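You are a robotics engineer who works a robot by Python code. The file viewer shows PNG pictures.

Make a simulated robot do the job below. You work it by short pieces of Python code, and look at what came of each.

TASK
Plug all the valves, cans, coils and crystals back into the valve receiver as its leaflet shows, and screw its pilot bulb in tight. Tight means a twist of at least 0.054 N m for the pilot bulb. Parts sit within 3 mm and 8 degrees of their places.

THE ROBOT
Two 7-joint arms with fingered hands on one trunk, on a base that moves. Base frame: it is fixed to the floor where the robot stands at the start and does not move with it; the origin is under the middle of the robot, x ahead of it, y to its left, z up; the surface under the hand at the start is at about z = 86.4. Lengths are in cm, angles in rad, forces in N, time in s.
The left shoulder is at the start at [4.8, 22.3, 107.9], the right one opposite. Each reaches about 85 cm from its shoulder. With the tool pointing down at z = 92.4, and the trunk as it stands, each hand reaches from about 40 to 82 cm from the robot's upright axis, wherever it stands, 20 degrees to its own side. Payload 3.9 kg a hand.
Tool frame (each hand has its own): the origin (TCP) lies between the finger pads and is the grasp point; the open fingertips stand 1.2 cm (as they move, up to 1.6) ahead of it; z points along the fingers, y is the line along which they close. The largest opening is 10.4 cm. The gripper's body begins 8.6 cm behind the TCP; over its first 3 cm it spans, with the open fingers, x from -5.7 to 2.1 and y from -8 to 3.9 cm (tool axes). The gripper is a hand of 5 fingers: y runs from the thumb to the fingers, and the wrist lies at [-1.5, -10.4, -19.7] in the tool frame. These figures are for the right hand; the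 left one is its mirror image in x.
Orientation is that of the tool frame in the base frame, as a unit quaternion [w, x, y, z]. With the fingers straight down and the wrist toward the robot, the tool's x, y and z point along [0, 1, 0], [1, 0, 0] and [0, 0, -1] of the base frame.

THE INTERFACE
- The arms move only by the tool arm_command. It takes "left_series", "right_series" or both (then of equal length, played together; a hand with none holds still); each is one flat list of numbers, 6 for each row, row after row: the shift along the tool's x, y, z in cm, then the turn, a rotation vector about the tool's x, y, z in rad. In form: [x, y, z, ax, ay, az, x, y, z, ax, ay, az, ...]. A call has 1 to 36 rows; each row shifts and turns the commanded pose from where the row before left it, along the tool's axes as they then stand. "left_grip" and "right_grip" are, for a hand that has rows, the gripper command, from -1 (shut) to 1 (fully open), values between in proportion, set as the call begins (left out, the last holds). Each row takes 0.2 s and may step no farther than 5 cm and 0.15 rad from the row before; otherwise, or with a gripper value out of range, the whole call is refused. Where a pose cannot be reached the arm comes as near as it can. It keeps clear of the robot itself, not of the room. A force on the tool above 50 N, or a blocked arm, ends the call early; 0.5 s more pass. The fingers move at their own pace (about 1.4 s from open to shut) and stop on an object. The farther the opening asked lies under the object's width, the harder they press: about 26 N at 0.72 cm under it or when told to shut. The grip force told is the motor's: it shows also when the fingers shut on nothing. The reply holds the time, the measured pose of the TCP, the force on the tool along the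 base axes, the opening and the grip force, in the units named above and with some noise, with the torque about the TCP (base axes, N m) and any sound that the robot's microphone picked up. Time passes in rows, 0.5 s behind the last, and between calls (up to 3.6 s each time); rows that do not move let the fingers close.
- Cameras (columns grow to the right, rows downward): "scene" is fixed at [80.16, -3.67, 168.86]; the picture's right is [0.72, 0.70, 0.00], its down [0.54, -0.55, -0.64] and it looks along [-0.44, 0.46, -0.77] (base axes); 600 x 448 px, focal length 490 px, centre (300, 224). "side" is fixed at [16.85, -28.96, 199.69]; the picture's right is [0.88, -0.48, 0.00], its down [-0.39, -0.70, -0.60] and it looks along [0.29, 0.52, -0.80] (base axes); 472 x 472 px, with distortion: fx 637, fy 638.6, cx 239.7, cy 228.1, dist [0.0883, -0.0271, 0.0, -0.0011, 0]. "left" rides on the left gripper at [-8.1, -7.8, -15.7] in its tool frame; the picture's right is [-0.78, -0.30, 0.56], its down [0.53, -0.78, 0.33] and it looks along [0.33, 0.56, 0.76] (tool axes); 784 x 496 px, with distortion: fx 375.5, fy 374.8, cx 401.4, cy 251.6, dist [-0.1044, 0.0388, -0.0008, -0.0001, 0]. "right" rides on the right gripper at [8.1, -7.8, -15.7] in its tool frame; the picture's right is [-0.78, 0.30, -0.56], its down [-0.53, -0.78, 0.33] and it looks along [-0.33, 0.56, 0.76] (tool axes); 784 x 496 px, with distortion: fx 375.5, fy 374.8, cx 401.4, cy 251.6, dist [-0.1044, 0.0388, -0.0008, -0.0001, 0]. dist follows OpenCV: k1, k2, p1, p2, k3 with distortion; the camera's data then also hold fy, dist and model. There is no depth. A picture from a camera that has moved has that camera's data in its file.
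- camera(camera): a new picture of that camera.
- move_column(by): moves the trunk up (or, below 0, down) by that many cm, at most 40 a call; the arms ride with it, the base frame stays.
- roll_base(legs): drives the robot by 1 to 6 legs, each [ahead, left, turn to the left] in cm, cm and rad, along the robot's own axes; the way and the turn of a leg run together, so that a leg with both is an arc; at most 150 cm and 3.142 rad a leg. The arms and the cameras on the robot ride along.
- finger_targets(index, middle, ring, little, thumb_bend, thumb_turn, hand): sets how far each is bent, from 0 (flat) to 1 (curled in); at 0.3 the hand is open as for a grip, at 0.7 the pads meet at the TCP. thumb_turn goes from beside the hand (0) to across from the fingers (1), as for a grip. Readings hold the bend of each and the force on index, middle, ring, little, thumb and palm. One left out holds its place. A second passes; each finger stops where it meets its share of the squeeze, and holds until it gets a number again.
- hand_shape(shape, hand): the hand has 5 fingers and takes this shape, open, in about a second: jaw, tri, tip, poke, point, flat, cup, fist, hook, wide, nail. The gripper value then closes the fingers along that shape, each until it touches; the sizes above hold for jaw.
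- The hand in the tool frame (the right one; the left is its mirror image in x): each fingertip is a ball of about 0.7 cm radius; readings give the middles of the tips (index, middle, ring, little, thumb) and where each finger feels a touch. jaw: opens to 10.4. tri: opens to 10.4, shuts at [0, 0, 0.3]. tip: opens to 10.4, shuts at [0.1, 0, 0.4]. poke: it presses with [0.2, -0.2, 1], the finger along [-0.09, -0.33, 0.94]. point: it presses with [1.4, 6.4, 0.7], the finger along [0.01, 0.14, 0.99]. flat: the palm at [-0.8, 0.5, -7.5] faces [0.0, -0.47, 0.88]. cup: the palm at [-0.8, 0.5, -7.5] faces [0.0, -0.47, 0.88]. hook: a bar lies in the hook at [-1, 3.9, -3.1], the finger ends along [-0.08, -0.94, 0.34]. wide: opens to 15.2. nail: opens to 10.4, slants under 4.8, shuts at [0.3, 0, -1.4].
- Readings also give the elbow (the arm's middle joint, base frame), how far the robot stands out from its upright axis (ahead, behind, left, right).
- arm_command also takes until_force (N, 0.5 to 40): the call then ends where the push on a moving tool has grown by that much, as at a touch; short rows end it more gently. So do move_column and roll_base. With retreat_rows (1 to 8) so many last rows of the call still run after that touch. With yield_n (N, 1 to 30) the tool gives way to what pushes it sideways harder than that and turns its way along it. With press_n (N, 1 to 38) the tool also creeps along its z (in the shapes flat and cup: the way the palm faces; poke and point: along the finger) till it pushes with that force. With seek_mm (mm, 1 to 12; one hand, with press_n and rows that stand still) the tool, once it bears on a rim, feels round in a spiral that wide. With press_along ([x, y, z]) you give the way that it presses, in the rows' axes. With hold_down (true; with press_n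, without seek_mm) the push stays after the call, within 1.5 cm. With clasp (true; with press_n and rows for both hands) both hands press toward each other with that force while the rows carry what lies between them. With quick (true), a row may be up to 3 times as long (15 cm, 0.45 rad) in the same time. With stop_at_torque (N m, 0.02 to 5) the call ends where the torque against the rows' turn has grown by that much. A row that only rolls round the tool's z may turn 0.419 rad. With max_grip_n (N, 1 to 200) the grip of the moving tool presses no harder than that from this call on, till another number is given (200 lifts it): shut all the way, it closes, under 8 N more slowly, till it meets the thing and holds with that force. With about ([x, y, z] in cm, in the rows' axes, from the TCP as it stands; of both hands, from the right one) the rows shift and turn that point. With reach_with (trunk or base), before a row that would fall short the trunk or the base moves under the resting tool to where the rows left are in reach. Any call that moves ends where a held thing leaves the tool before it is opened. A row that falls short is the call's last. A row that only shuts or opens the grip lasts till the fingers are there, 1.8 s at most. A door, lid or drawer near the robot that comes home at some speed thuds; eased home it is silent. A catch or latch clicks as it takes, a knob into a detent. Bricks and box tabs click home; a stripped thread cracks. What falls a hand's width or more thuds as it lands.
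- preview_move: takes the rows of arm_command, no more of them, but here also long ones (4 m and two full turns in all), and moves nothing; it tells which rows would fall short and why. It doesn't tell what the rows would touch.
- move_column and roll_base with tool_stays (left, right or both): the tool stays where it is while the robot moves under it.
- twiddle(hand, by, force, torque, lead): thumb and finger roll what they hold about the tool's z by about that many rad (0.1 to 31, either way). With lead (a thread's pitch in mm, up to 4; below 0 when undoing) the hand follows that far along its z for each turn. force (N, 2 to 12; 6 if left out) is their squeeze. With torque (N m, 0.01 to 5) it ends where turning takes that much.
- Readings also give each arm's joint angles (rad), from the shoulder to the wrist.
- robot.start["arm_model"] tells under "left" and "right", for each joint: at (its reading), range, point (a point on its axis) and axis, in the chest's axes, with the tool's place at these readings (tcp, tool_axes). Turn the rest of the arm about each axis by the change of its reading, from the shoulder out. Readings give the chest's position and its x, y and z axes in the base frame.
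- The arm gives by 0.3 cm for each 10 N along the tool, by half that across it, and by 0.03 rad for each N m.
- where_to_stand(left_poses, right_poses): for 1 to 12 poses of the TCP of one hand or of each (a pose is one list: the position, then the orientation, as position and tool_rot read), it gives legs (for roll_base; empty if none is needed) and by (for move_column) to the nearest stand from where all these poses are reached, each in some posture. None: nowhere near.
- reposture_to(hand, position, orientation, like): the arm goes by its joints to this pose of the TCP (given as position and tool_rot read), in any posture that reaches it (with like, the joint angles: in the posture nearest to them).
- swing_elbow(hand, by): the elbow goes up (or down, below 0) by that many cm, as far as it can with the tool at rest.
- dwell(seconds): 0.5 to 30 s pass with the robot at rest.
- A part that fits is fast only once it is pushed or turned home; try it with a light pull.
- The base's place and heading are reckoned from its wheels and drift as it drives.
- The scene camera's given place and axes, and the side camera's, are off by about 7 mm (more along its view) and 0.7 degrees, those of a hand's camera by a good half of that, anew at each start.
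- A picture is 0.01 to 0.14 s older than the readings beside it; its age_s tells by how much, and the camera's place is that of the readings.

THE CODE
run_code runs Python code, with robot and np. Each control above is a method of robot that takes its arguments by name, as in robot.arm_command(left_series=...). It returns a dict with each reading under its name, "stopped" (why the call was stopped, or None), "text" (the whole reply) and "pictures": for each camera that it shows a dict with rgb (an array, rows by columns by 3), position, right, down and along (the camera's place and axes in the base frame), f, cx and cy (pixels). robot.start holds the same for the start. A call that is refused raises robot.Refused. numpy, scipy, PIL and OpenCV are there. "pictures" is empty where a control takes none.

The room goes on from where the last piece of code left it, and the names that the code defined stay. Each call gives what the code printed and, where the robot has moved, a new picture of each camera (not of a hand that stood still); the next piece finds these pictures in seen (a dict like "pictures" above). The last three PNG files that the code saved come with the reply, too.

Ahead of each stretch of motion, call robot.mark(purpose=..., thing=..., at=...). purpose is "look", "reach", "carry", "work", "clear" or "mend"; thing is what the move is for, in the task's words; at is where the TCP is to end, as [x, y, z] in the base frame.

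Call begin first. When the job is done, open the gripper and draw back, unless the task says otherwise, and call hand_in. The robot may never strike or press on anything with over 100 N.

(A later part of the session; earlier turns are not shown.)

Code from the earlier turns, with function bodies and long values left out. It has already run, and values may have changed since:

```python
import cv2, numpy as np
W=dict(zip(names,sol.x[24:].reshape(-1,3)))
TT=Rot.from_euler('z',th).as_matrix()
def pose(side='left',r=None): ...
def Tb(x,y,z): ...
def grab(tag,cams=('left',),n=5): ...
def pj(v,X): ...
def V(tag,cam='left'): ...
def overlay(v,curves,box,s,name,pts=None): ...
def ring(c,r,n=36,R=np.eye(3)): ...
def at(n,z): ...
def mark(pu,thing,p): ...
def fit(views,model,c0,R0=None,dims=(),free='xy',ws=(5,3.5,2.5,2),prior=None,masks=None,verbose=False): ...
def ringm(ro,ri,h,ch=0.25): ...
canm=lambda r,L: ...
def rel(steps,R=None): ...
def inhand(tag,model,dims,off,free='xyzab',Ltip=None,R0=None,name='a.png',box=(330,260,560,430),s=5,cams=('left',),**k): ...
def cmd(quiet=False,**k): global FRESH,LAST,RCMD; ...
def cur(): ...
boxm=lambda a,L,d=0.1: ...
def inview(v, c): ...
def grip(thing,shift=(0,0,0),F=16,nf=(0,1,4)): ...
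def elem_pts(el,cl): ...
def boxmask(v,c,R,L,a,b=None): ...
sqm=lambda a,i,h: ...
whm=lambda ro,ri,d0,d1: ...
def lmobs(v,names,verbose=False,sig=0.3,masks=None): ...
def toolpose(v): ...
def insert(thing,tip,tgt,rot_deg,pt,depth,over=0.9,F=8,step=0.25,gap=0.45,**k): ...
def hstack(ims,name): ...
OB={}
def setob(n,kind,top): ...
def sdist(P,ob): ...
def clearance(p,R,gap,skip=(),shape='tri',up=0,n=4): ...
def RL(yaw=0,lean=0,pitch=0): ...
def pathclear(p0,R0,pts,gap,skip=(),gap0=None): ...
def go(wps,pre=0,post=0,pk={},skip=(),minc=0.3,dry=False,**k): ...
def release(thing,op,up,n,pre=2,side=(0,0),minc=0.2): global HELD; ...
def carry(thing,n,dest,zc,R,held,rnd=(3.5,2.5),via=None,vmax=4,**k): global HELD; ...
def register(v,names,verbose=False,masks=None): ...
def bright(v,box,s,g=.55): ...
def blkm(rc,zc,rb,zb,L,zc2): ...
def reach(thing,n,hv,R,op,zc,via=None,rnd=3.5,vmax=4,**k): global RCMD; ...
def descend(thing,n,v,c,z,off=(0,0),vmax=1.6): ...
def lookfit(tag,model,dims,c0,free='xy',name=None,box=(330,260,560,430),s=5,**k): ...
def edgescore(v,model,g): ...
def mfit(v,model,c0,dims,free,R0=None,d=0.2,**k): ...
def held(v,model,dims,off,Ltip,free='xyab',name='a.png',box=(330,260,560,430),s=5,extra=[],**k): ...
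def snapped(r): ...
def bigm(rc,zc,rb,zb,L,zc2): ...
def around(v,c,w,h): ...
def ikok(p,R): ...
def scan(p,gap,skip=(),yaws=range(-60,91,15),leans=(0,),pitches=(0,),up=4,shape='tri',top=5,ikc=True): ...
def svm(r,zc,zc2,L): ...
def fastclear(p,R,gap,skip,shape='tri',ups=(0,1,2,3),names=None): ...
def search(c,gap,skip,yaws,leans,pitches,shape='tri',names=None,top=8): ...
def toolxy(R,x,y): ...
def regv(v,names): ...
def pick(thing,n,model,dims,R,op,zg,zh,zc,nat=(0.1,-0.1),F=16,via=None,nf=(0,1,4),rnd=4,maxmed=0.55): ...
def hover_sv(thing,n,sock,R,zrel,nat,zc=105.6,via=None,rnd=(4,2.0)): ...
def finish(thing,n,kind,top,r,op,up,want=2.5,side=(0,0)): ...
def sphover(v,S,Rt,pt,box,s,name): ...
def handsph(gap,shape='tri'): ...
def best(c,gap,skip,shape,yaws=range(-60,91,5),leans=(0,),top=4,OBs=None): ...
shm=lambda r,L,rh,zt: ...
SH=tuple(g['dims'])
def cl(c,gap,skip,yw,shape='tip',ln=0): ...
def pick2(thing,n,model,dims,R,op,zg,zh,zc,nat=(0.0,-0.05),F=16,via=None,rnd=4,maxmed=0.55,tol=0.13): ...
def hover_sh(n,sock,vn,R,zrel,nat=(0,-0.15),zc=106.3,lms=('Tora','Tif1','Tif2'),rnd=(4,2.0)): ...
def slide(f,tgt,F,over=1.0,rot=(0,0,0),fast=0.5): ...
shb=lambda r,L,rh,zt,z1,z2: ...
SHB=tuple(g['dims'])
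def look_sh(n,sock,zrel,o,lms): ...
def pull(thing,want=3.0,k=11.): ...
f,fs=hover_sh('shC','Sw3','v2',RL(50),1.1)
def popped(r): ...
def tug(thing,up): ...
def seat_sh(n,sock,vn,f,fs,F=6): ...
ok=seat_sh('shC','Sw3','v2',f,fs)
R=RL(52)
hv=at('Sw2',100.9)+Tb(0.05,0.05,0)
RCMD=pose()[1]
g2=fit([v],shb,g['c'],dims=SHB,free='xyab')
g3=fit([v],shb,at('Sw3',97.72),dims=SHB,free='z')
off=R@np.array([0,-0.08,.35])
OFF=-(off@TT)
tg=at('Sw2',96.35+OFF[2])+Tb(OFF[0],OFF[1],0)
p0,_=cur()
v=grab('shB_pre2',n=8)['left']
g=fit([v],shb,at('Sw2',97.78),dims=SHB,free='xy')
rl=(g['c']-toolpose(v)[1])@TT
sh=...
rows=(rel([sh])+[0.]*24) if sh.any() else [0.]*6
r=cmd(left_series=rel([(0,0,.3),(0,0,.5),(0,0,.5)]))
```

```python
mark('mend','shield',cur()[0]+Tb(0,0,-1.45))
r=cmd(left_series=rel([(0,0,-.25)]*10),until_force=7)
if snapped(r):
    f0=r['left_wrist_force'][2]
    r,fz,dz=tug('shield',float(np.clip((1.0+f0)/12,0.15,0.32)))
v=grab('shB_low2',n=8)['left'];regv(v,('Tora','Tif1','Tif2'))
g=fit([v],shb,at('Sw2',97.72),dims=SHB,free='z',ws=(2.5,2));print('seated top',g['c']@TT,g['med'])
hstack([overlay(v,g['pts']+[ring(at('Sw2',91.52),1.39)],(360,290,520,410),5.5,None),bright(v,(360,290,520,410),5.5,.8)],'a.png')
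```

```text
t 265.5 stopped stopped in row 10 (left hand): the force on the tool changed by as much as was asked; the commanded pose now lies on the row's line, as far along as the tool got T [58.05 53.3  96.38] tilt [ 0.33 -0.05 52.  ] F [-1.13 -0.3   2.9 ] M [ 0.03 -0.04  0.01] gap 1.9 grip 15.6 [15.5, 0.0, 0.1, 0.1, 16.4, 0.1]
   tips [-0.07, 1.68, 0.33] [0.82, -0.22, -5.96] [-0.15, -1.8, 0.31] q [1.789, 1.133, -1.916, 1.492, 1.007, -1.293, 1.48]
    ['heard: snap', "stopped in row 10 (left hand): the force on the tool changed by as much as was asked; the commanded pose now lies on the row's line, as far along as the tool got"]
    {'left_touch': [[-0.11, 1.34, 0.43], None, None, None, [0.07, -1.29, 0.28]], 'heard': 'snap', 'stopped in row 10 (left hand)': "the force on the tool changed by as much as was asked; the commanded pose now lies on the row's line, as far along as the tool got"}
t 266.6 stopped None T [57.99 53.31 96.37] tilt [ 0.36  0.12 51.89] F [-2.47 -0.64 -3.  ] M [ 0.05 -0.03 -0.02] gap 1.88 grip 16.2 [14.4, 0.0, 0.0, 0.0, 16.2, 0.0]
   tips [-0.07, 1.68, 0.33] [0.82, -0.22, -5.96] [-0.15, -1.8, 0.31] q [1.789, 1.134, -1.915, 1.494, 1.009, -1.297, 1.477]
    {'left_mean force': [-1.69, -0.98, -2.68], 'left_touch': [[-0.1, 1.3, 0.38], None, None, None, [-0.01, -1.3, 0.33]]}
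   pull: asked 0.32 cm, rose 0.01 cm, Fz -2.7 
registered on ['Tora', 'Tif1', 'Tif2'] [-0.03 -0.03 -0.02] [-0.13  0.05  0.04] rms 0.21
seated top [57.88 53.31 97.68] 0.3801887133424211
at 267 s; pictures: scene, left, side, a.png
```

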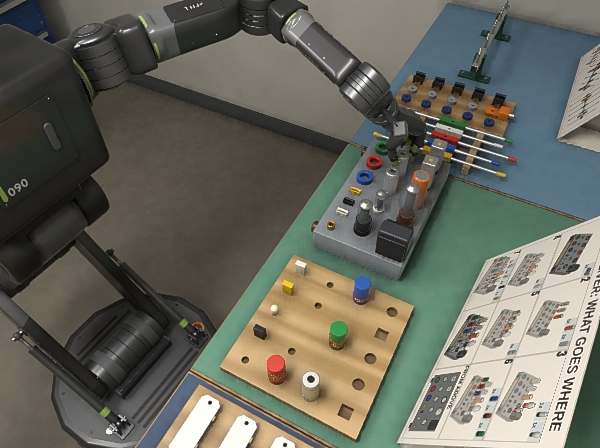

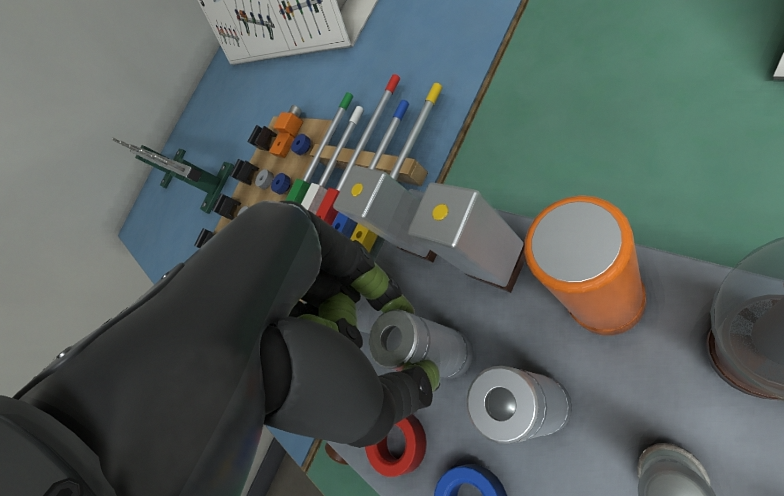

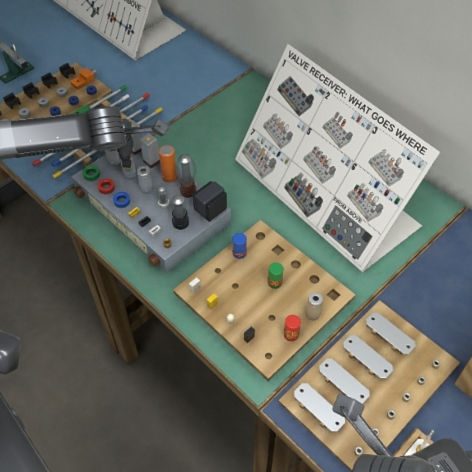

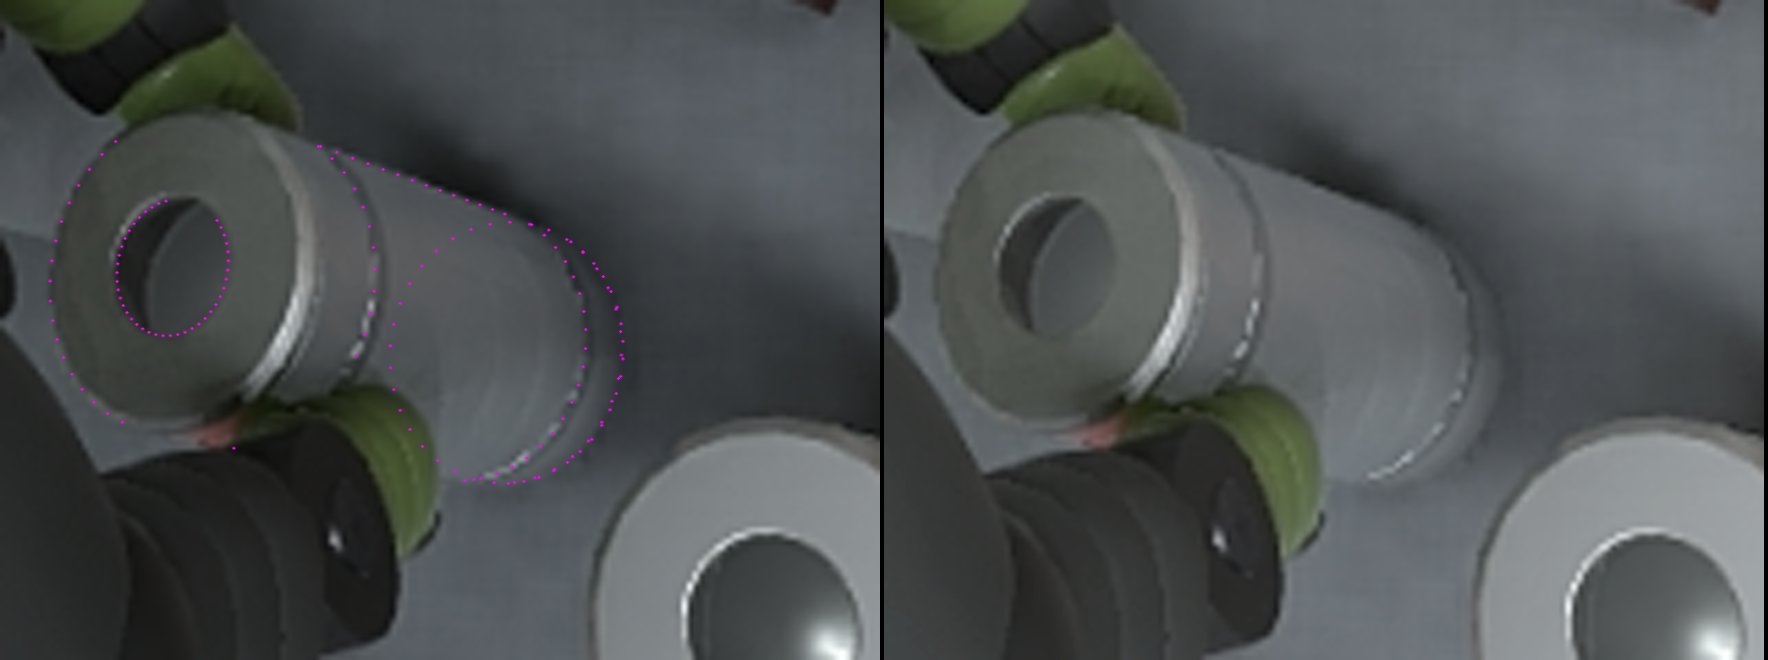

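```python
setob('shB','sh',at('Sw2',97.72));r=release('shield',3.8,7.4,'shB');print(r.get('heard'))
assert not popped(r)
v=grab('shB_after',n=8)['left'];regv(v,('Tora','Tif1','Tif2'))
for s in ('Sw2','Sw3'):
    g=fit([v],shb,at(s,97.72),dims=SHB,free='z',ws=(2.5,2));print(s,g['c']@TT,g['med'])
assert abs(fit([v],shb,at('Sw2',97.72),dims=SHB,free='z',ws=(2.5,2))['c'][2]-97.68)<0.2
zr=pick2('shield','shD',shm,SH,RL(48),3.8,92.25,96.6,104.6);print(zr)
```

```text
clearance [(0.9, 'shB', 'middle', 0), (1.14, 'shC', 'thumb', 0), (1.3, 'shA', 'ring', 0), (1.64, 'if1', 'index', 0)]
t 270.0 stopped None T [ 58.06  53.35 104.06] tilt [ 0.09  0.07 51.89] F [-0.56  1.31  0.7 ] M [ 0.01  0.02 -0.02] gap 3.74 grip 0.0 [0.0, 0.0, 0.1, 0.0, 0.0, 0.0]
   tips [0.02, 2.68, 0.32] [0.86, -0.37, -4.77] [0.02, -2.57, 0.27] q [1.897, 1.136, -1.826, 1.482, 1.061, -1.443, 1.356]
   rows 7 err [0.05 0.05 0.27]
None
registered on ['Tora', 'Tif1', 'Tif2'] [-0.05 -0.04 -0.01] [-0.07  0.08  0.07] rms 0.68
Sw2 [57.88 53.31 97.65] 0.3209473150332795
Sw3 [57.87 47.49 97.52] 0.42258314583791123
clearance [(1.77, 'big', 'index', 4), (2.08, 'shD', 'thumb', 17), (3.24, 'blk', 'thumb', 5), (3.62, 'ora', 'index', 3)]
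t 274.7 stopped None T [62.52  1.92 96.58] tilt [-0.31 -0.38 48.25] F [ 0.25 -0.59  0.  ] M [-0.03  0.03 -0.02] gap 3.74 grip 0.1 [0.1, 0.1, 0.0, 0.1, 0.1, 0.0]
   tips [0.02, 2.68, 0.32] [0.86, -0.37, -4.77] [0.02, -2.57, 0.27] q [1.606, -0.147, -1.688, 0.759, 1.03, -1.658, 1.833]
   rows 18 err [ 0.05 -0.05 -0.02]
registered on ['shD'] [ 0.02 -0.01  0.  ] [-0.03 -0.05  0.01] rms 0.07
shD seen [ 0.   -0.01  0.  ] med 0.27 [np.float32(9.52), np.float32(9.52), np.float32(9.52)]
clearance [(0.84, 'shD', 'middle', 3), (2.68, 'red', 'thumb', 3), (4.12, 'board', 'thumb', 3), (4.98, 'grn', 'ring', 3)]
t 275.9 stopped None T [62.55  2.11 92.49] tilt [-0.12 -0.24 48.36] F [0.48 0.59 0.  ] M [ 0.03 -0.01 -0.01] gap 3.74 grip 0.0 [0.1, 0.0, 0.0, 0.0, 0.0, 0.0]
   tips [0.02, 2.68, 0.32] [0.86, -0.37, -4.77] [0.02, -2.57, 0.27] q [1.511, -0.157, -1.655, 0.723, 0.935, -1.621, 1.838]
   rows 4 err [ 0.08  0.13 -0.11]
registered on ['shD'] [-0.01 -0.02  0.01] [-0.08  0.02 -0.01] rms 0.07
shD rel [-0.1  -0.17  1.21] med 0.17 tilt bias [0.1  0.04]
t 277.4 stopped None T [62.47  1.77 92.45] tilt [-0.05 -0.33 48.36] F [-0.29  0.81 -0.9 ] M [-0.    0.03  0.02] gap 2.0 grip 16.0 [12.5, 0.0, 0.1, 0.1, 13.0, 0.0]
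   tips [-0.09, 1.62, 0.37] [0.92, -0.34, -5.33] [0.02, -1.87, 0.31] q [1.51, -0.164, -1.655, 0.716, 0.934, -1.62, 1.838]
    {'left_mean force': [0.06, -0.06, 0.39], 'left_touch': [[0.1, 1.27, 0.35], None, None, None, [0.09, -1.31, 0.34]]}
[-0.03 -0.04  1.21]
at 277 s; pictures: scene, left, side, c.png, b.png
```

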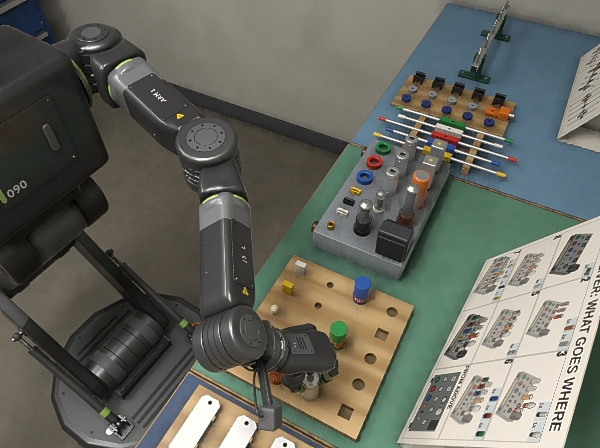

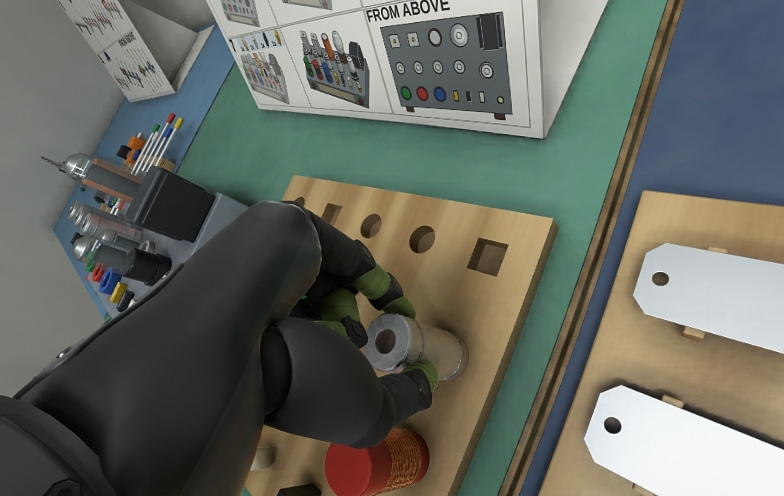

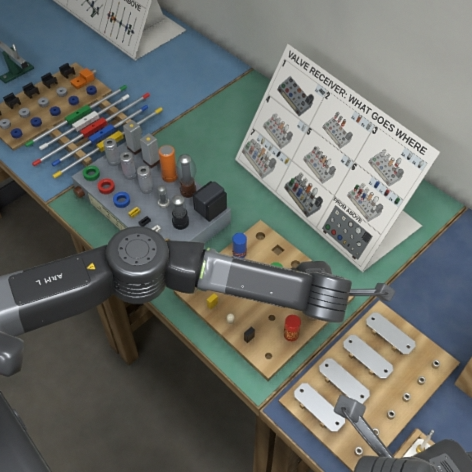

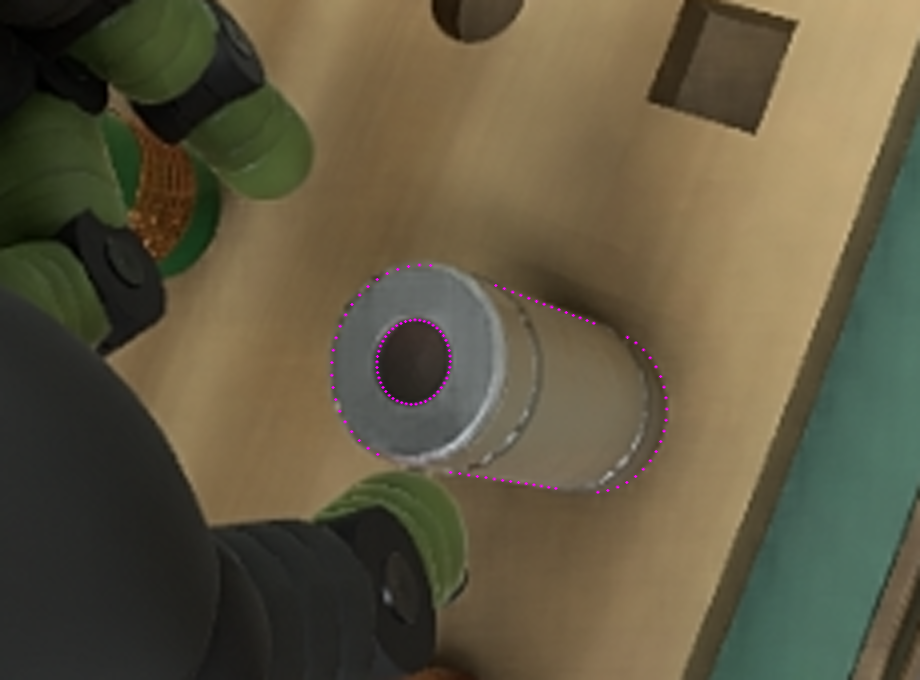

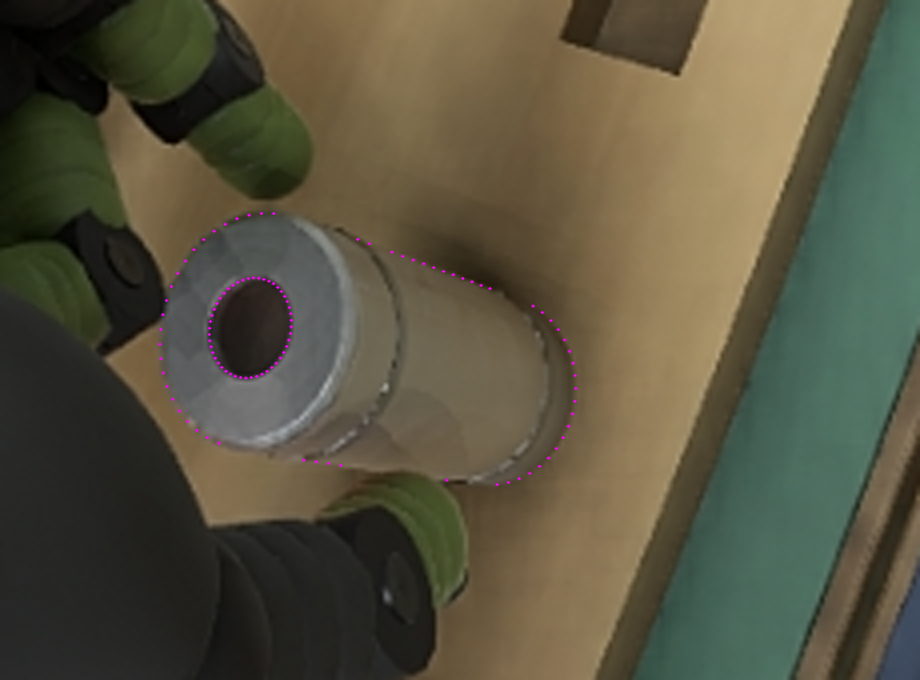

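```python
f,fs=hover_sh('shD','Sw4','v1',RL(47),1.2,nat=(0.1,-0.05),zc=106.4,rnd=(4,1.8))
```

```text
clearance [(1.13, 'v1', 'held', 19), (1.5, 'blk', 'held', 14), (2.52, 'big', 'held', 19), (2.88, 'red', 'thumb', 0)]
t 282.7 stopped None T [ 57.98  41.68 102.88] tilt [-0.02 -0.17 47.3 ] F [-0.35  1.66 -0.3 ] M [0.01 0.02 0.  ] gap 1.96 grip 15.5 [13.4, 0.0, 0.0, 0.0, 13.8, 0.0]
   tips [0.03, 1.55, 0.45] [0.94, -0.22, -5.79] [-0.12, -1.62, 0.31] q [1.665, 1.002, -1.545, 1.648, 0.962, -1.625, 1.513]
    {'left_touch': [[0.03, 1.3, 0.43], None, None, None, [0.2, -1.28, 0.32]]}
   rows 20 err [-0.08 -0.    0.  ]
registered on ['Tora', 'Tif2'] [ 0.04 -0.03  0.01] [-0.11 -0.04  0.01] rms 0.41
held: top [ 57.62  42.02 103.99] rel [-0.2   0.28  1.2 ] tilt [-0.99 -0.03  0.  ] tip [57.62 41.92 97.79] med 0.17 n 134 [np.float32(8.73), np.float32(8.73), np.float32(8.72), np.float32(8.72), np.float32(7.33)]
valve [57.93 41.7  97.12] [57.87 41.69 92.26] 0.27720401206550715 87
at 283 s; pictures: scene, left, side, a.png
```

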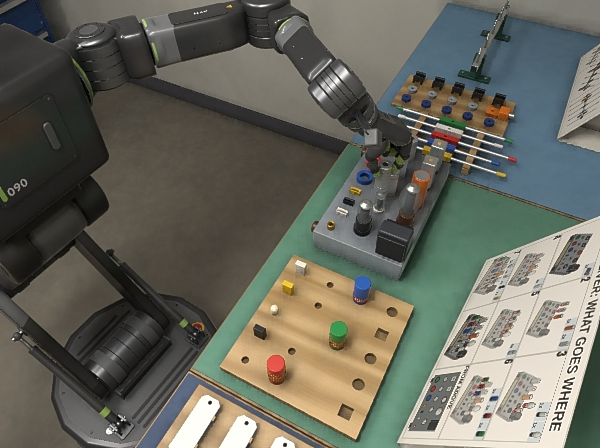

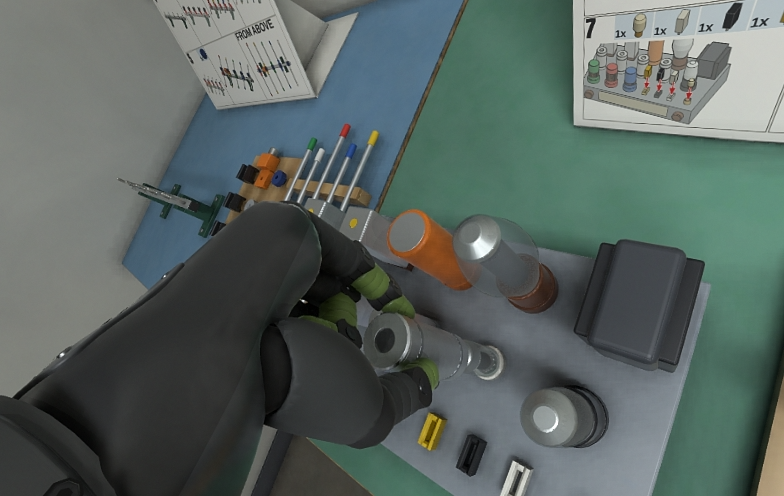

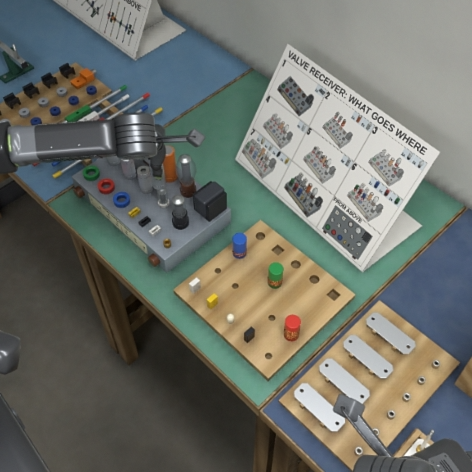

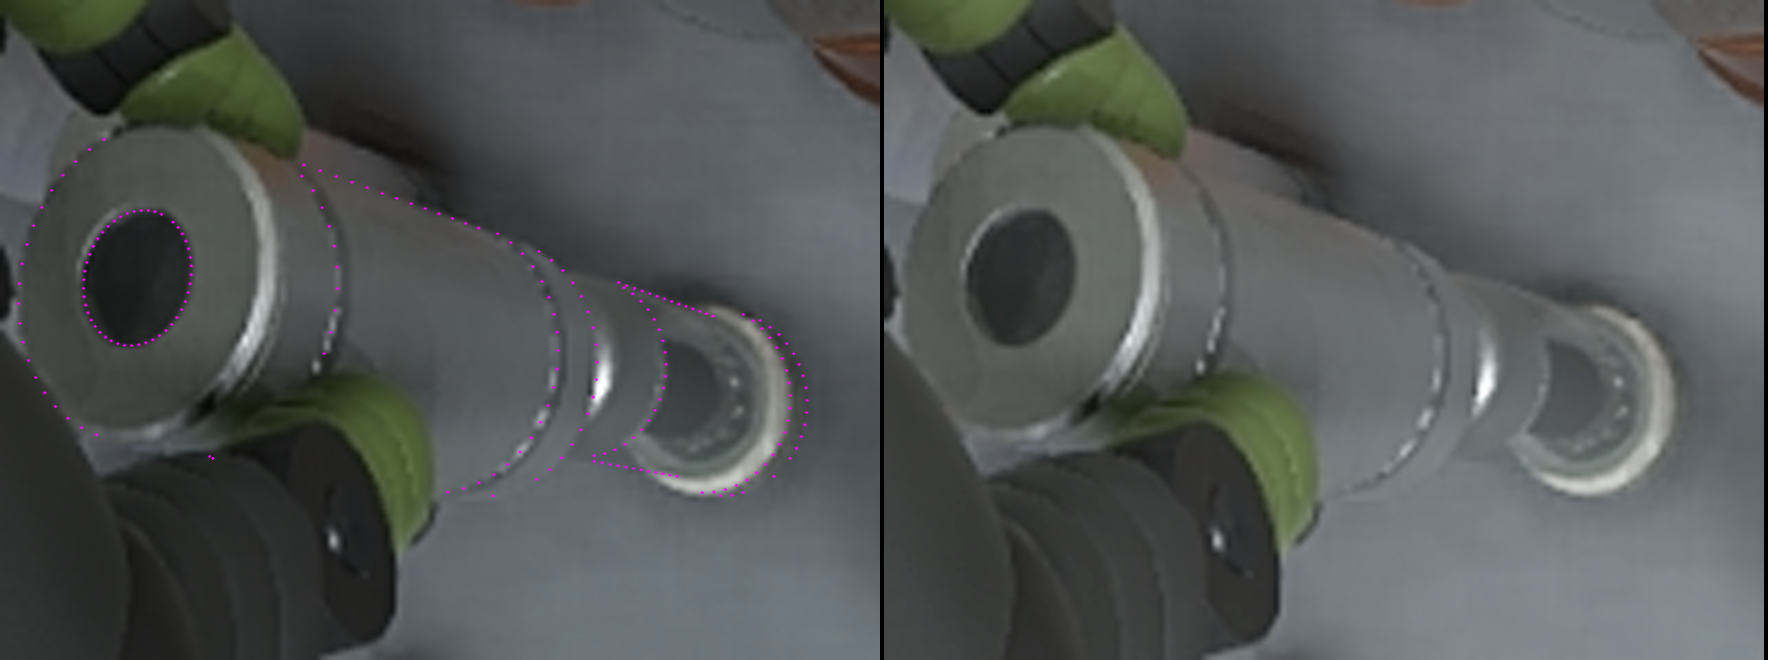

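```python
ok=seat_sh('shD','Sw4','v1',f,fs,F=7);print(ok)
```

```text
shift [ 0.28 -0.31 -6.28] seat TCP z about 96.52 20
t 287.4 stopped stopped in row 20 (left hand): the force on the tool changed by as much as was asked; the commanded pose now lies on the row's line, as far along as the tool got T [58.3  41.63 96.34] tilt [ 0.66 -0.68 47.41] F [-0.43 -0.4   2.9 ] M [-0.    0.02  0.03] gap 1.96 grip 16.2 [12.8, 0.1, 0.0, 0.1, 13.6, 0.0]
   tips [0.03, 1.55, 0.45] [0.94, -0.22, -5.79] [-0.04, -1.68, 0.25] q [1.564, 0.986, -1.609, 1.642, 0.881, -1.52, 1.609]
    ['heard: snap', "stopped in row 20 (left hand): the force on the tool changed by as much as was asked; the commanded pose now lies on the row's line, as far along as the tool got"]
    {'left_touch': [[0.04, 1.35, 0.39], None, None, None, [0.1, -1.29, 0.28]], 'heard': 'snap', 'stopped in row 20 (left hand)': "the force on the tool changed by as much as was asked; the commanded pose now lies on the row's line, as far along as the tool got"}
registered on ['Tora', 'Tif1', 'Tif2'] [-0.05 -0.02 -0.02] [-0.11  0.12  0.01] rms 0.15
seated top [57.87 41.69 97.65] 0.4064749129785395
t 288.5 stopped None T [58.32 41.47 96.38] tilt [ 0.73 -0.78 47.3 ] F [-0.71  1.87 -3.4 ] M [0.03 0.02 0.  ] gap 1.9 grip 16.3 [12.9, 0.1, 0.1, 0.0, 12.2, 0.0]
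   tips [0.03, 1.55, 0.45] [0.94, -0.22, -5.79] [-0.04, -1.68, 0.25] q [1.566, 0.988, -1.607, 1.648, 0.883, -1.525, 1.607]
    {'left_mean force': [-0.45, 1.26, -2.55], 'left_touch': [[0.11, 1.32, 0.41], None, None, None, [0.15, -1.26, 0.24]]}
   pull: asked 0.32 cm, rose 0.01 cm, Fz -2.5 
True
at 289 s; pictures: scene, left, side, a.png
```

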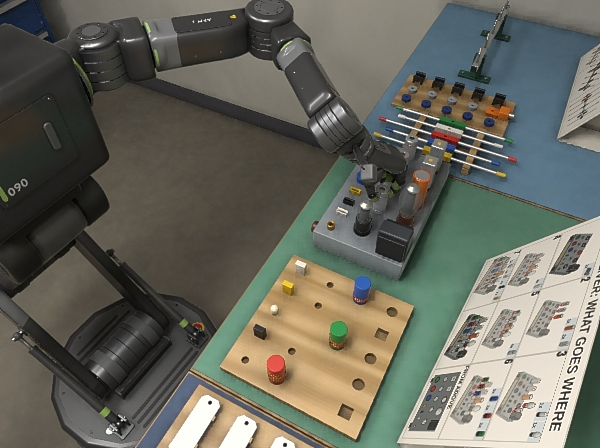

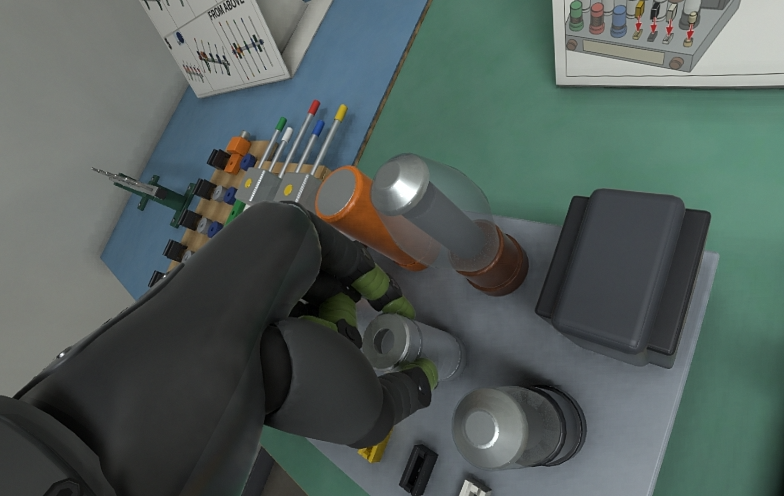

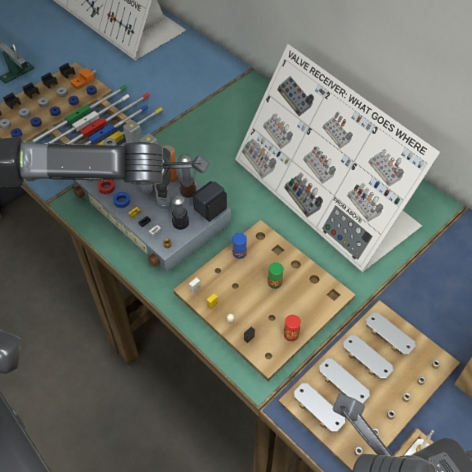

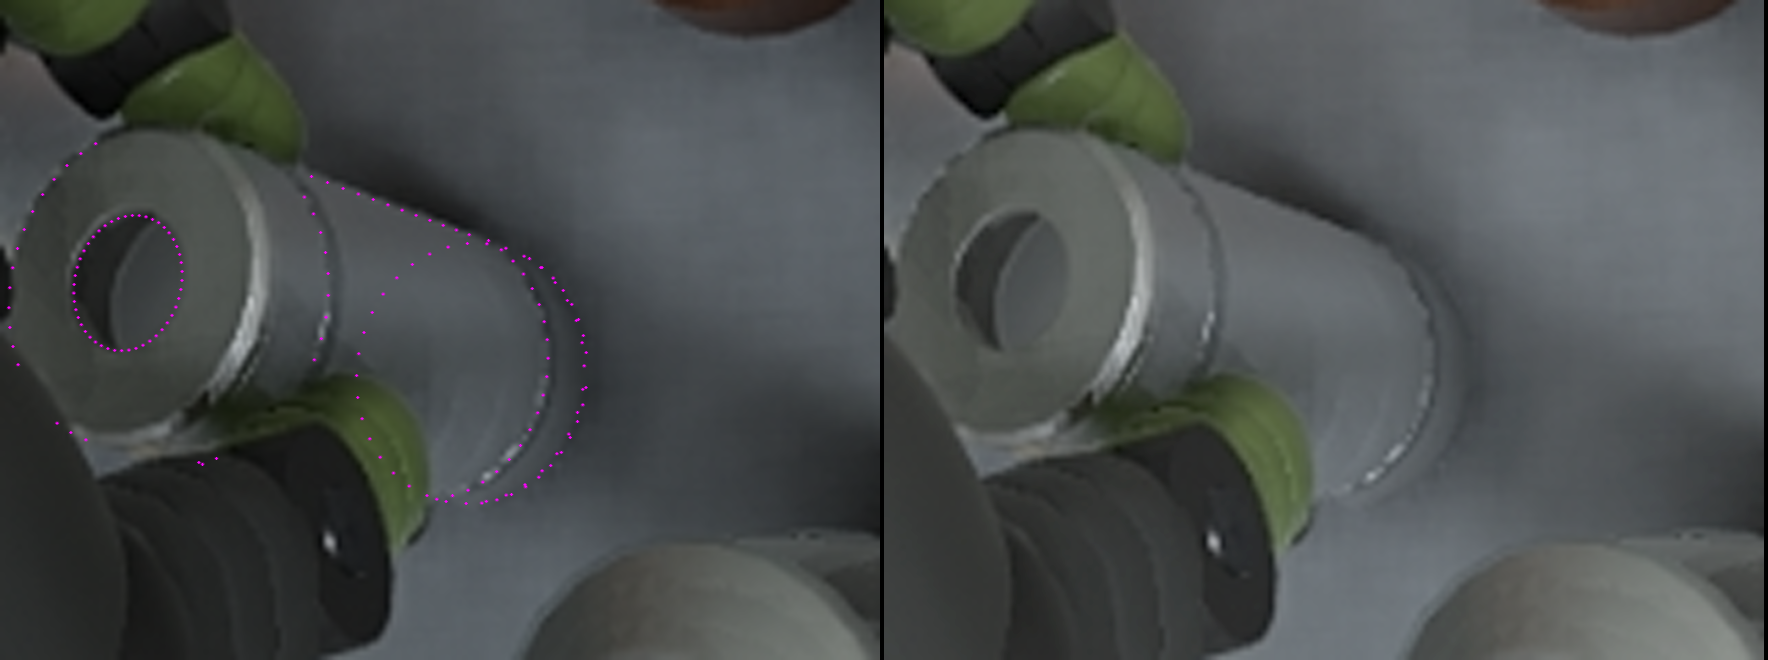

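```python
setob('shD','sh',at('Sw4',97.72));r=release('shield',3.9,7.8,'shD');print(r.get('heard'))
v=grab('shD_after',n=16)['left'];regv(v,('Tora','Tif1','Tif2'))
for s in ('Sw3','Sw4'):
    g=fit([v],shb,at(s,97.72),dims=SHB,free='z',ws=(2.5,2));print(s,g['c']@TT,g['med'])
OB0=dict(OB)
for shape in ('tip','tri'):
  for order in [('grn','red','blu'),('blu','red','grn')]:
    print(shape,order)
    for n in order:
        print('  pick',n,[(yw,cl(at(n,91.45),4.1,(n,),yw,shape)[0]) for yw in (-30,-15,0,15,30,45,60)]);OB.pop(n)
        print('  place',n,[(yw,)+cl(at('S'+n,96.5),4.0,(n,),yw,shape)[:2] for yw in (-45,-30,-15,0,15,30,45,60)]);setob(n,'coil',at('S'+n,97.9))
    OB.clear();OB.update(OB0)
```

```text
clearance [(0.89, 'shD', 'middle', 0), (1.08, 'blk', 'thumb', 0), (1.3, 'big', 'index', 0), (1.38, 'ora', 'index', 0)]
t 291.5 stopped None T [ 58.24  41.31 104.36] tilt [ 0.73 -0.78 47.3 ] F [-0.11  0.34  0.3 ] M [-0.01 -0.01 -0.02] gap 3.89 grip 0.1 [0.1, 0.0, 0.1, 0.0, 0.0, 0.0]
   tips [-0.08, 2.71, 0.45] [0.87, -0.43, -4.76] [0.08, -2.63, 0.33] q [1.681, 0.981, -1.52, 1.637, 0.958, -1.665, 1.499]
   rows 7 err [ 0.01 -0.19  0.18]
None
registered on ['Tora'] [-0.04 -0.06  0.  ] [-0.16  0.08  0.  ] rms 0.18
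Sw3 [57.87 47.49 97.74] 0.36530738410108515
Sw4 [57.87 41.69 97.73] 0.2545176470484986
tip ('grn', 'red', 'blu')
  pick grn [(-30, 3.35), (-15, 3.35), (0, 3.35), (15, 3.35), (30, 3.35), (45, 3.35), (60, 3.35)]
  place grn [(-45, 1.55, 'shA'), (-30, 1.29, 'shA'), (-15, 0.63, 'shA'), (0, 0.39, 'shA'), (15, 0.66, 'shA'), (30, 1.3, 'shA'), (45, 2.15, 'shA'), (60, 3.07, 'shA')]
  pick red [(-30, 3.35), (-15, 3.35), (0, 3.35), (15, 3.35), (30, 3.35), (45, 3.35), (60, 3.35)]
  place red [(-45, 1.57, 'grn'), (-30, 1.14, 'shB'), (-15, 0.55, 'shB'), (0, 0.43, 'shB'), (15, 0.79, 'shB'), (30, 1.23, 'grn'), (45, 1.18, 'grn'), (60, 0.81, 'grn')]
  pick blu [(-30, 3.35), (-15, 3.35), (0, 2.99), (15, 2.65), (30, 2.63), (45, 3.0), (60, 3.35)]
  place blu [(-45, 1.59, 'red'), (-30, 1.03, 'shC'), (-15, 0.54, 'shC'), (0, 0.53, 'shC'), (15, 0.98, 'shC'), (30, 1.23, 'red'), (45, 1.18, 'red'), (60, 0.81, 'red')]
tip ('blu', 'red', 'grn')
  pick blu [(-30, 3.35), (-15, 3.35), (0, 2.99), (15, 2.65), (30, 2.63), (45, 3.0), (60, 3.35)]
  place blu [(-45, 1.65, 'shC'), (-30, 1.03, 'shC'), (-15, 0.54, 'shC'), (0, 0.53, 'shC'), (15, 0.98, 'shC'), (30, 1.74, 'shC'), (45, 2.0, 'shB'), (60, 2.3, 'shB')]
  pick red [(-30, 3.35), (-15, 3.35), (0, 3.35), (15, 3.35), (30, 3.35), (45, 3.35), (60, 3.35)]
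  place red [(-45, 1.34, 'blu'), (-30, 1.14, 'shB'), (-15, 0.55, 'shB'), (0, 0.43, 'shB'), (15, 0.79, 'shB'), (30, 1.49, 'shB'), (45, 1.27, 'blu'), (60, 0.32, 'blu')]
  pick grn [(-30, 3.35), (-15, 3.35), (0, 3.35), (15, 3.35), (30, 3.35), (45, 3.35), (60, 3.35)]
  place grn [(-45, 1.32, 'red'), (-30, 1.29, 'shA'), (-15, 0.63, 'shA'), (0, 0.39, 'shA'), (15, 0.66, 'shA'), (30, 1.3, 'shA'), (45, 1.28, 'red'), (60, 0.32, 'red')]
tri ('grn', 'red', 'blu')
  pick grn [(-30, 3.35), (-15, 3.35), (0, 3.35), (15, 3.35), (30, 3.35), (45, 3.35), (60, 3.35)]
  place grn [(-45, 1.11, 'shA'), (-30, 0.21, 'shA'), (-15, -0.21, 'shA'), (0, 0.12, 'shA'), (15, 0.17, 'shA'), (30, 0.41, 'shA'), (45, 1.11, 'shA'), (60, 2.04, 'shA')]
  pick red [(-30, 3.35), (-15, 3.35), (0, 3.35), (15, 3.35), (30, 3.35), (45, 3.35), (60, 3.35)]
  place red [(-45, 0.9, 'shB'), (-30, 0.08, 'shB'), (-15, -0.18, 'shB'), (0, 0.28, 'shB'), (15, 0.2, 'shB'), (30, 0.55, 'shB'), (45, 0.74, 'grn'), (60, -0.26, 'grn')]
  pick blu [(-30, 3.35), (-15, 3.35), (0, 2.99), (15, 2.65), (30, 2.63), (45, 3.0), (60, 2.69)]
  place blu [(-45, 0.74, 'shC'), (-30, 0.01, 'shC'), (-15, -0.06, 'shC'), (0, 0.39, 'shC'), (15, 0.29, 'shC'), (30, 0.76, 'shC'), (45, 0.74, 'red'), (60, -0.27, 'red')]
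tri ('blu', 'red', 'grn')
  pick blu [(-30, 3.35), (-15, 3.35), (0, 2.99), (15, 2.65), (30, 2.63), (45, 3.0), (60, 2.69)]
  place blu [(-45, 0.74, 'shC'), (-30, 0.01, 'shC'), (-15, -0.06, 'shC'), (0, 0.39, 'shC'), (15, 0.29, 'shC'), (30, 0.76, 'shC'), (45, 1.58, 'shC'), (60, 1.75, 'shB')]
  pick red [(-30, 3.35), (-15, 3.35), (0, 3.35), (15, 3.35), (30, 3.35), (45, 3.35), (60, 3.35)]
  place red [(-45, 0.3, 'blu'), (-30, 0.08, 'shB'), (-15, -0.18, 'shB'), (0, 0.28, 'shB'), (15, 0.2, 'shB'), (30, 0.55, 'shB'), (45, 1.27, 'blu'), (60, 0.32, 'blu')]
  pick grn [(-30, 3.35), (-15, 3.35), (0, 3.35), (15, 3.35), (30, 3.35), (45, 3.35), (60, 3.35)]
  place grn [(-45, 0.28, 'red'), (-30, 0.21, 'shA'), (-15, -0.21, 'shA'), (0, 0.12, 'shA'), (15, 0.17, 'shA'), (30, 0.41, 'shA'), (45, 1.11, 'shA'), (60, 0.32, 'red')]
at 291 s; pictures: scene, left, side
```

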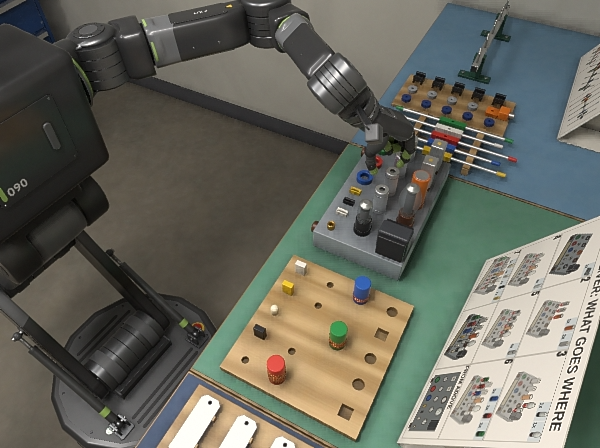

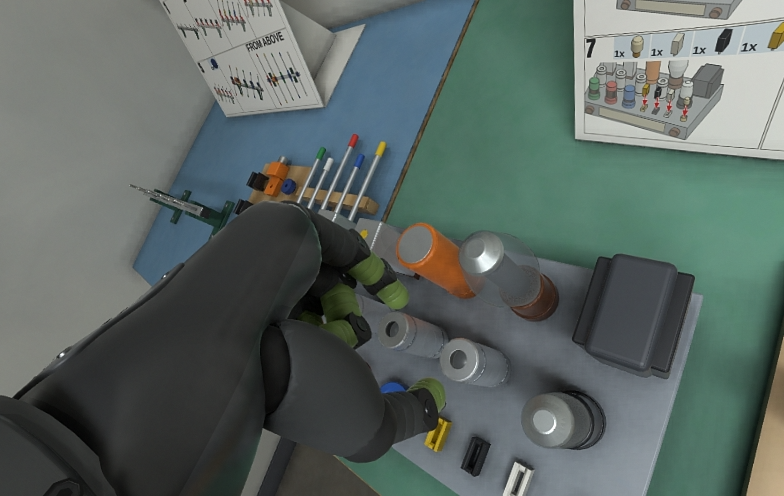

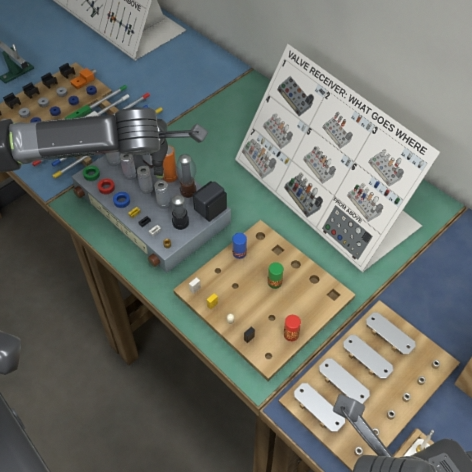

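```python
com=lambda r,L,rt:[('c',-0.04,rt,'far'),('s',-.3,-2.0,r,r),('c',-L,r,'near')]
ims=[]
for n,tags in [('grn',['shA_hover','shA_pre','shB_hover','v3_hover']),('red',['v4_hover','v4_pre','v3_hover','v3_pre']),('blu',['shB_hover','shB_pre'])]:
    vs=[V(t,'left') for t in tags]
    g=fit(vs,com,W[n],dims=(1.5,5.35,1.48),free='xyz012' if n!='blu' else 'xy1');print(n,g['c']@TT,W[n]@TT,g['dims'],g['med'])
    c=pj(vs[1],at(n,90.3)[None])[0];box=(int(c[0])-70,int(c[1])-70,int(c[0])+70,int(c[1])+70)
    ims.append(overlay(vs[1],[g['pts'][1]],box,4.5,None))
hstack(ims,'a.png')
for n in ('Sblu','Sred','Sgrn'):
    vs=[V(t,'left') for t in ('v3_ins','v3_in','after_v3','shA_ins','shB_ins') ]
    g=fit(vs[:3]+([vs[3]] if n=='Sgrn' else [vs[4]]),ringm,W[n],dims=(1.81,1.03,1.1),free='xyz');print(n,g['c']@TT,W[n]@TT,g['med'])
```

```text
grn [62.32 12.25 92.89] [62.34 12.29 92.85] [1.47 5.34 1.48] 0.12595740595774185
red [55.92  1.87 92.91] [55.91  1.88 92.87] [1.5  5.27 1.46] 0.2684139655509147
blu [62.33 22.73 92.85] [62.33 22.67 92.85] [1.5  5.34 1.48] 0.12866318878268584
Sblu [51.79 48.55 92.59] [51.79 48.55 92.64] 0.36736423852048317
Sred [51.79 53.97 92.62] [51.8  53.99 92.58] 0.24994266569123333
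Sgrn [51.8  59.38 92.62] [51.8  59.42 92.57] 0.35907837749227983
at 291 s; pictures: a.png
```

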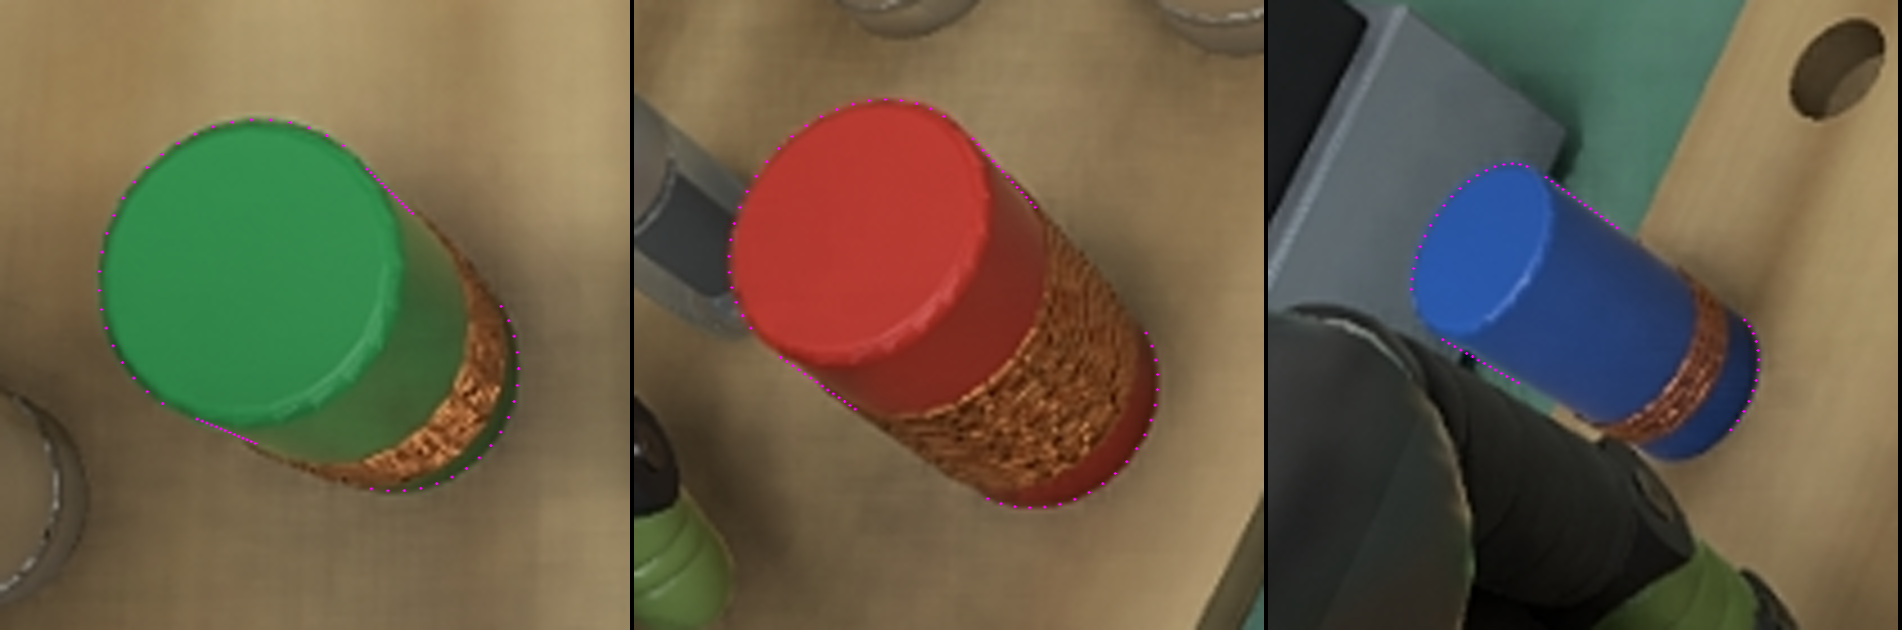

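```python
CO=(1.49,5.36,1.48)
W['grn']=Tb(62.33,12.27,92.88);W['red']=Tb(55.92,1.87,92.88);W['blu']=Tb(62.33,22.68,92.88)
for n,y in (('Sblu',48.56),('Sred',53.98),('Sgrn',59.39)): W[n]=Tb(51.795,y,92.61)
zr=pick2('green coil','grn',com,CO,RL(42),4.1,91.45,95.8,103.6);print(zr)
```

```text
clearance [(2.08, 'big', 'index', 1), (2.14, 'grn', 'thumb', 11), (3.2, 'blk', 'thumb', 2), (4.85, 'ora', 'index', 0)]
t 295.0 stopped None T [62.36 12.21 95.64] tilt [ 0.12  0.23 41.85] F [-0.04  0.22  0.1 ] M [-0.02 -0.01  0.01] gap 3.91 grip 0.0 [0.0, 0.0, 0.0, 0.1, 0.0, 0.0]
   tips [-0.08, 2.71, 0.45] [0.87, -0.43, -4.76] [-0.09, -2.83, 0.37] q [1.529, 0.241, -1.578, 1.216, 0.888, -1.669, 1.777]
   rows 12 err [-0.06 -0.07 -0.17]
registered on ['grn'] [-0.03 -0.04  0.01] [-0.12  0.09 -0.01] rms 0.14
grn seen [0.01 0.04 0.  ] med 0.27 [np.float32(10.0), np.float32(10.0), np.float32(10.0)]
clearance [(0.85, 'grn', 'middle', 3), (3.31, 'board', 'thumb', 3), (4.32, 'blu', 'little', 3), (6.22, 'red', 'thumb', 3)]
t 296.1 stopped None T [62.34 12.27 91.9 ] tilt [ 0.12  0.23 41.85] F [-0.1   0.03 -0.5 ] M [ 0.04 -0.01  0.01] gap 3.91 grip 0.0 [0.1, 0.1, 0.0, 0.0, 0.0, 0.0]
   tips [-0.08, 2.71, 0.45] [0.87, -0.43, -4.76] [-0.09, -2.83, 0.37] q [1.477, 0.232, -1.585, 1.192, 0.845, -1.628, 1.789]
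   rows 4 err [-0.23  0.04  0.19]
registered on ['grn'] [-0.   -0.02  0.  ] [-0.04  0.01 -0.  ] rms 0.05
grn rel [ 0.01 -0.02  0.86] med 0.22 tilt bias [0.09 0.28]
t 297.7 stopped None T [62.35 12.27 91.9 ] tilt [ 0.12  0.23 41.85] F [ 1.02 -0.09 -0.3 ] M [0.02 0.02 0.01] gap 2.45 grip 16.5 [14.0, 0.0, 0.0, 0.0, 14.0, 0.0]
   tips [0.0, 1.79, 0.37] [0.79, -0.3, -5.3] [0.07, -1.97, 0.32] q [1.477, 0.232, -1.585, 1.19, 0.845, -1.628, 1.789]
    {'left_mean force': [0.14, 0.02, 0.0], 'left_touch': [[-0.01, 1.31, 0.38], None, None, None, [0.05, -1.5, 0.3]]}
[ 0.01 -0.02  0.86]
at 298 s; pictures: scene, left, side, c.png, b.png
```

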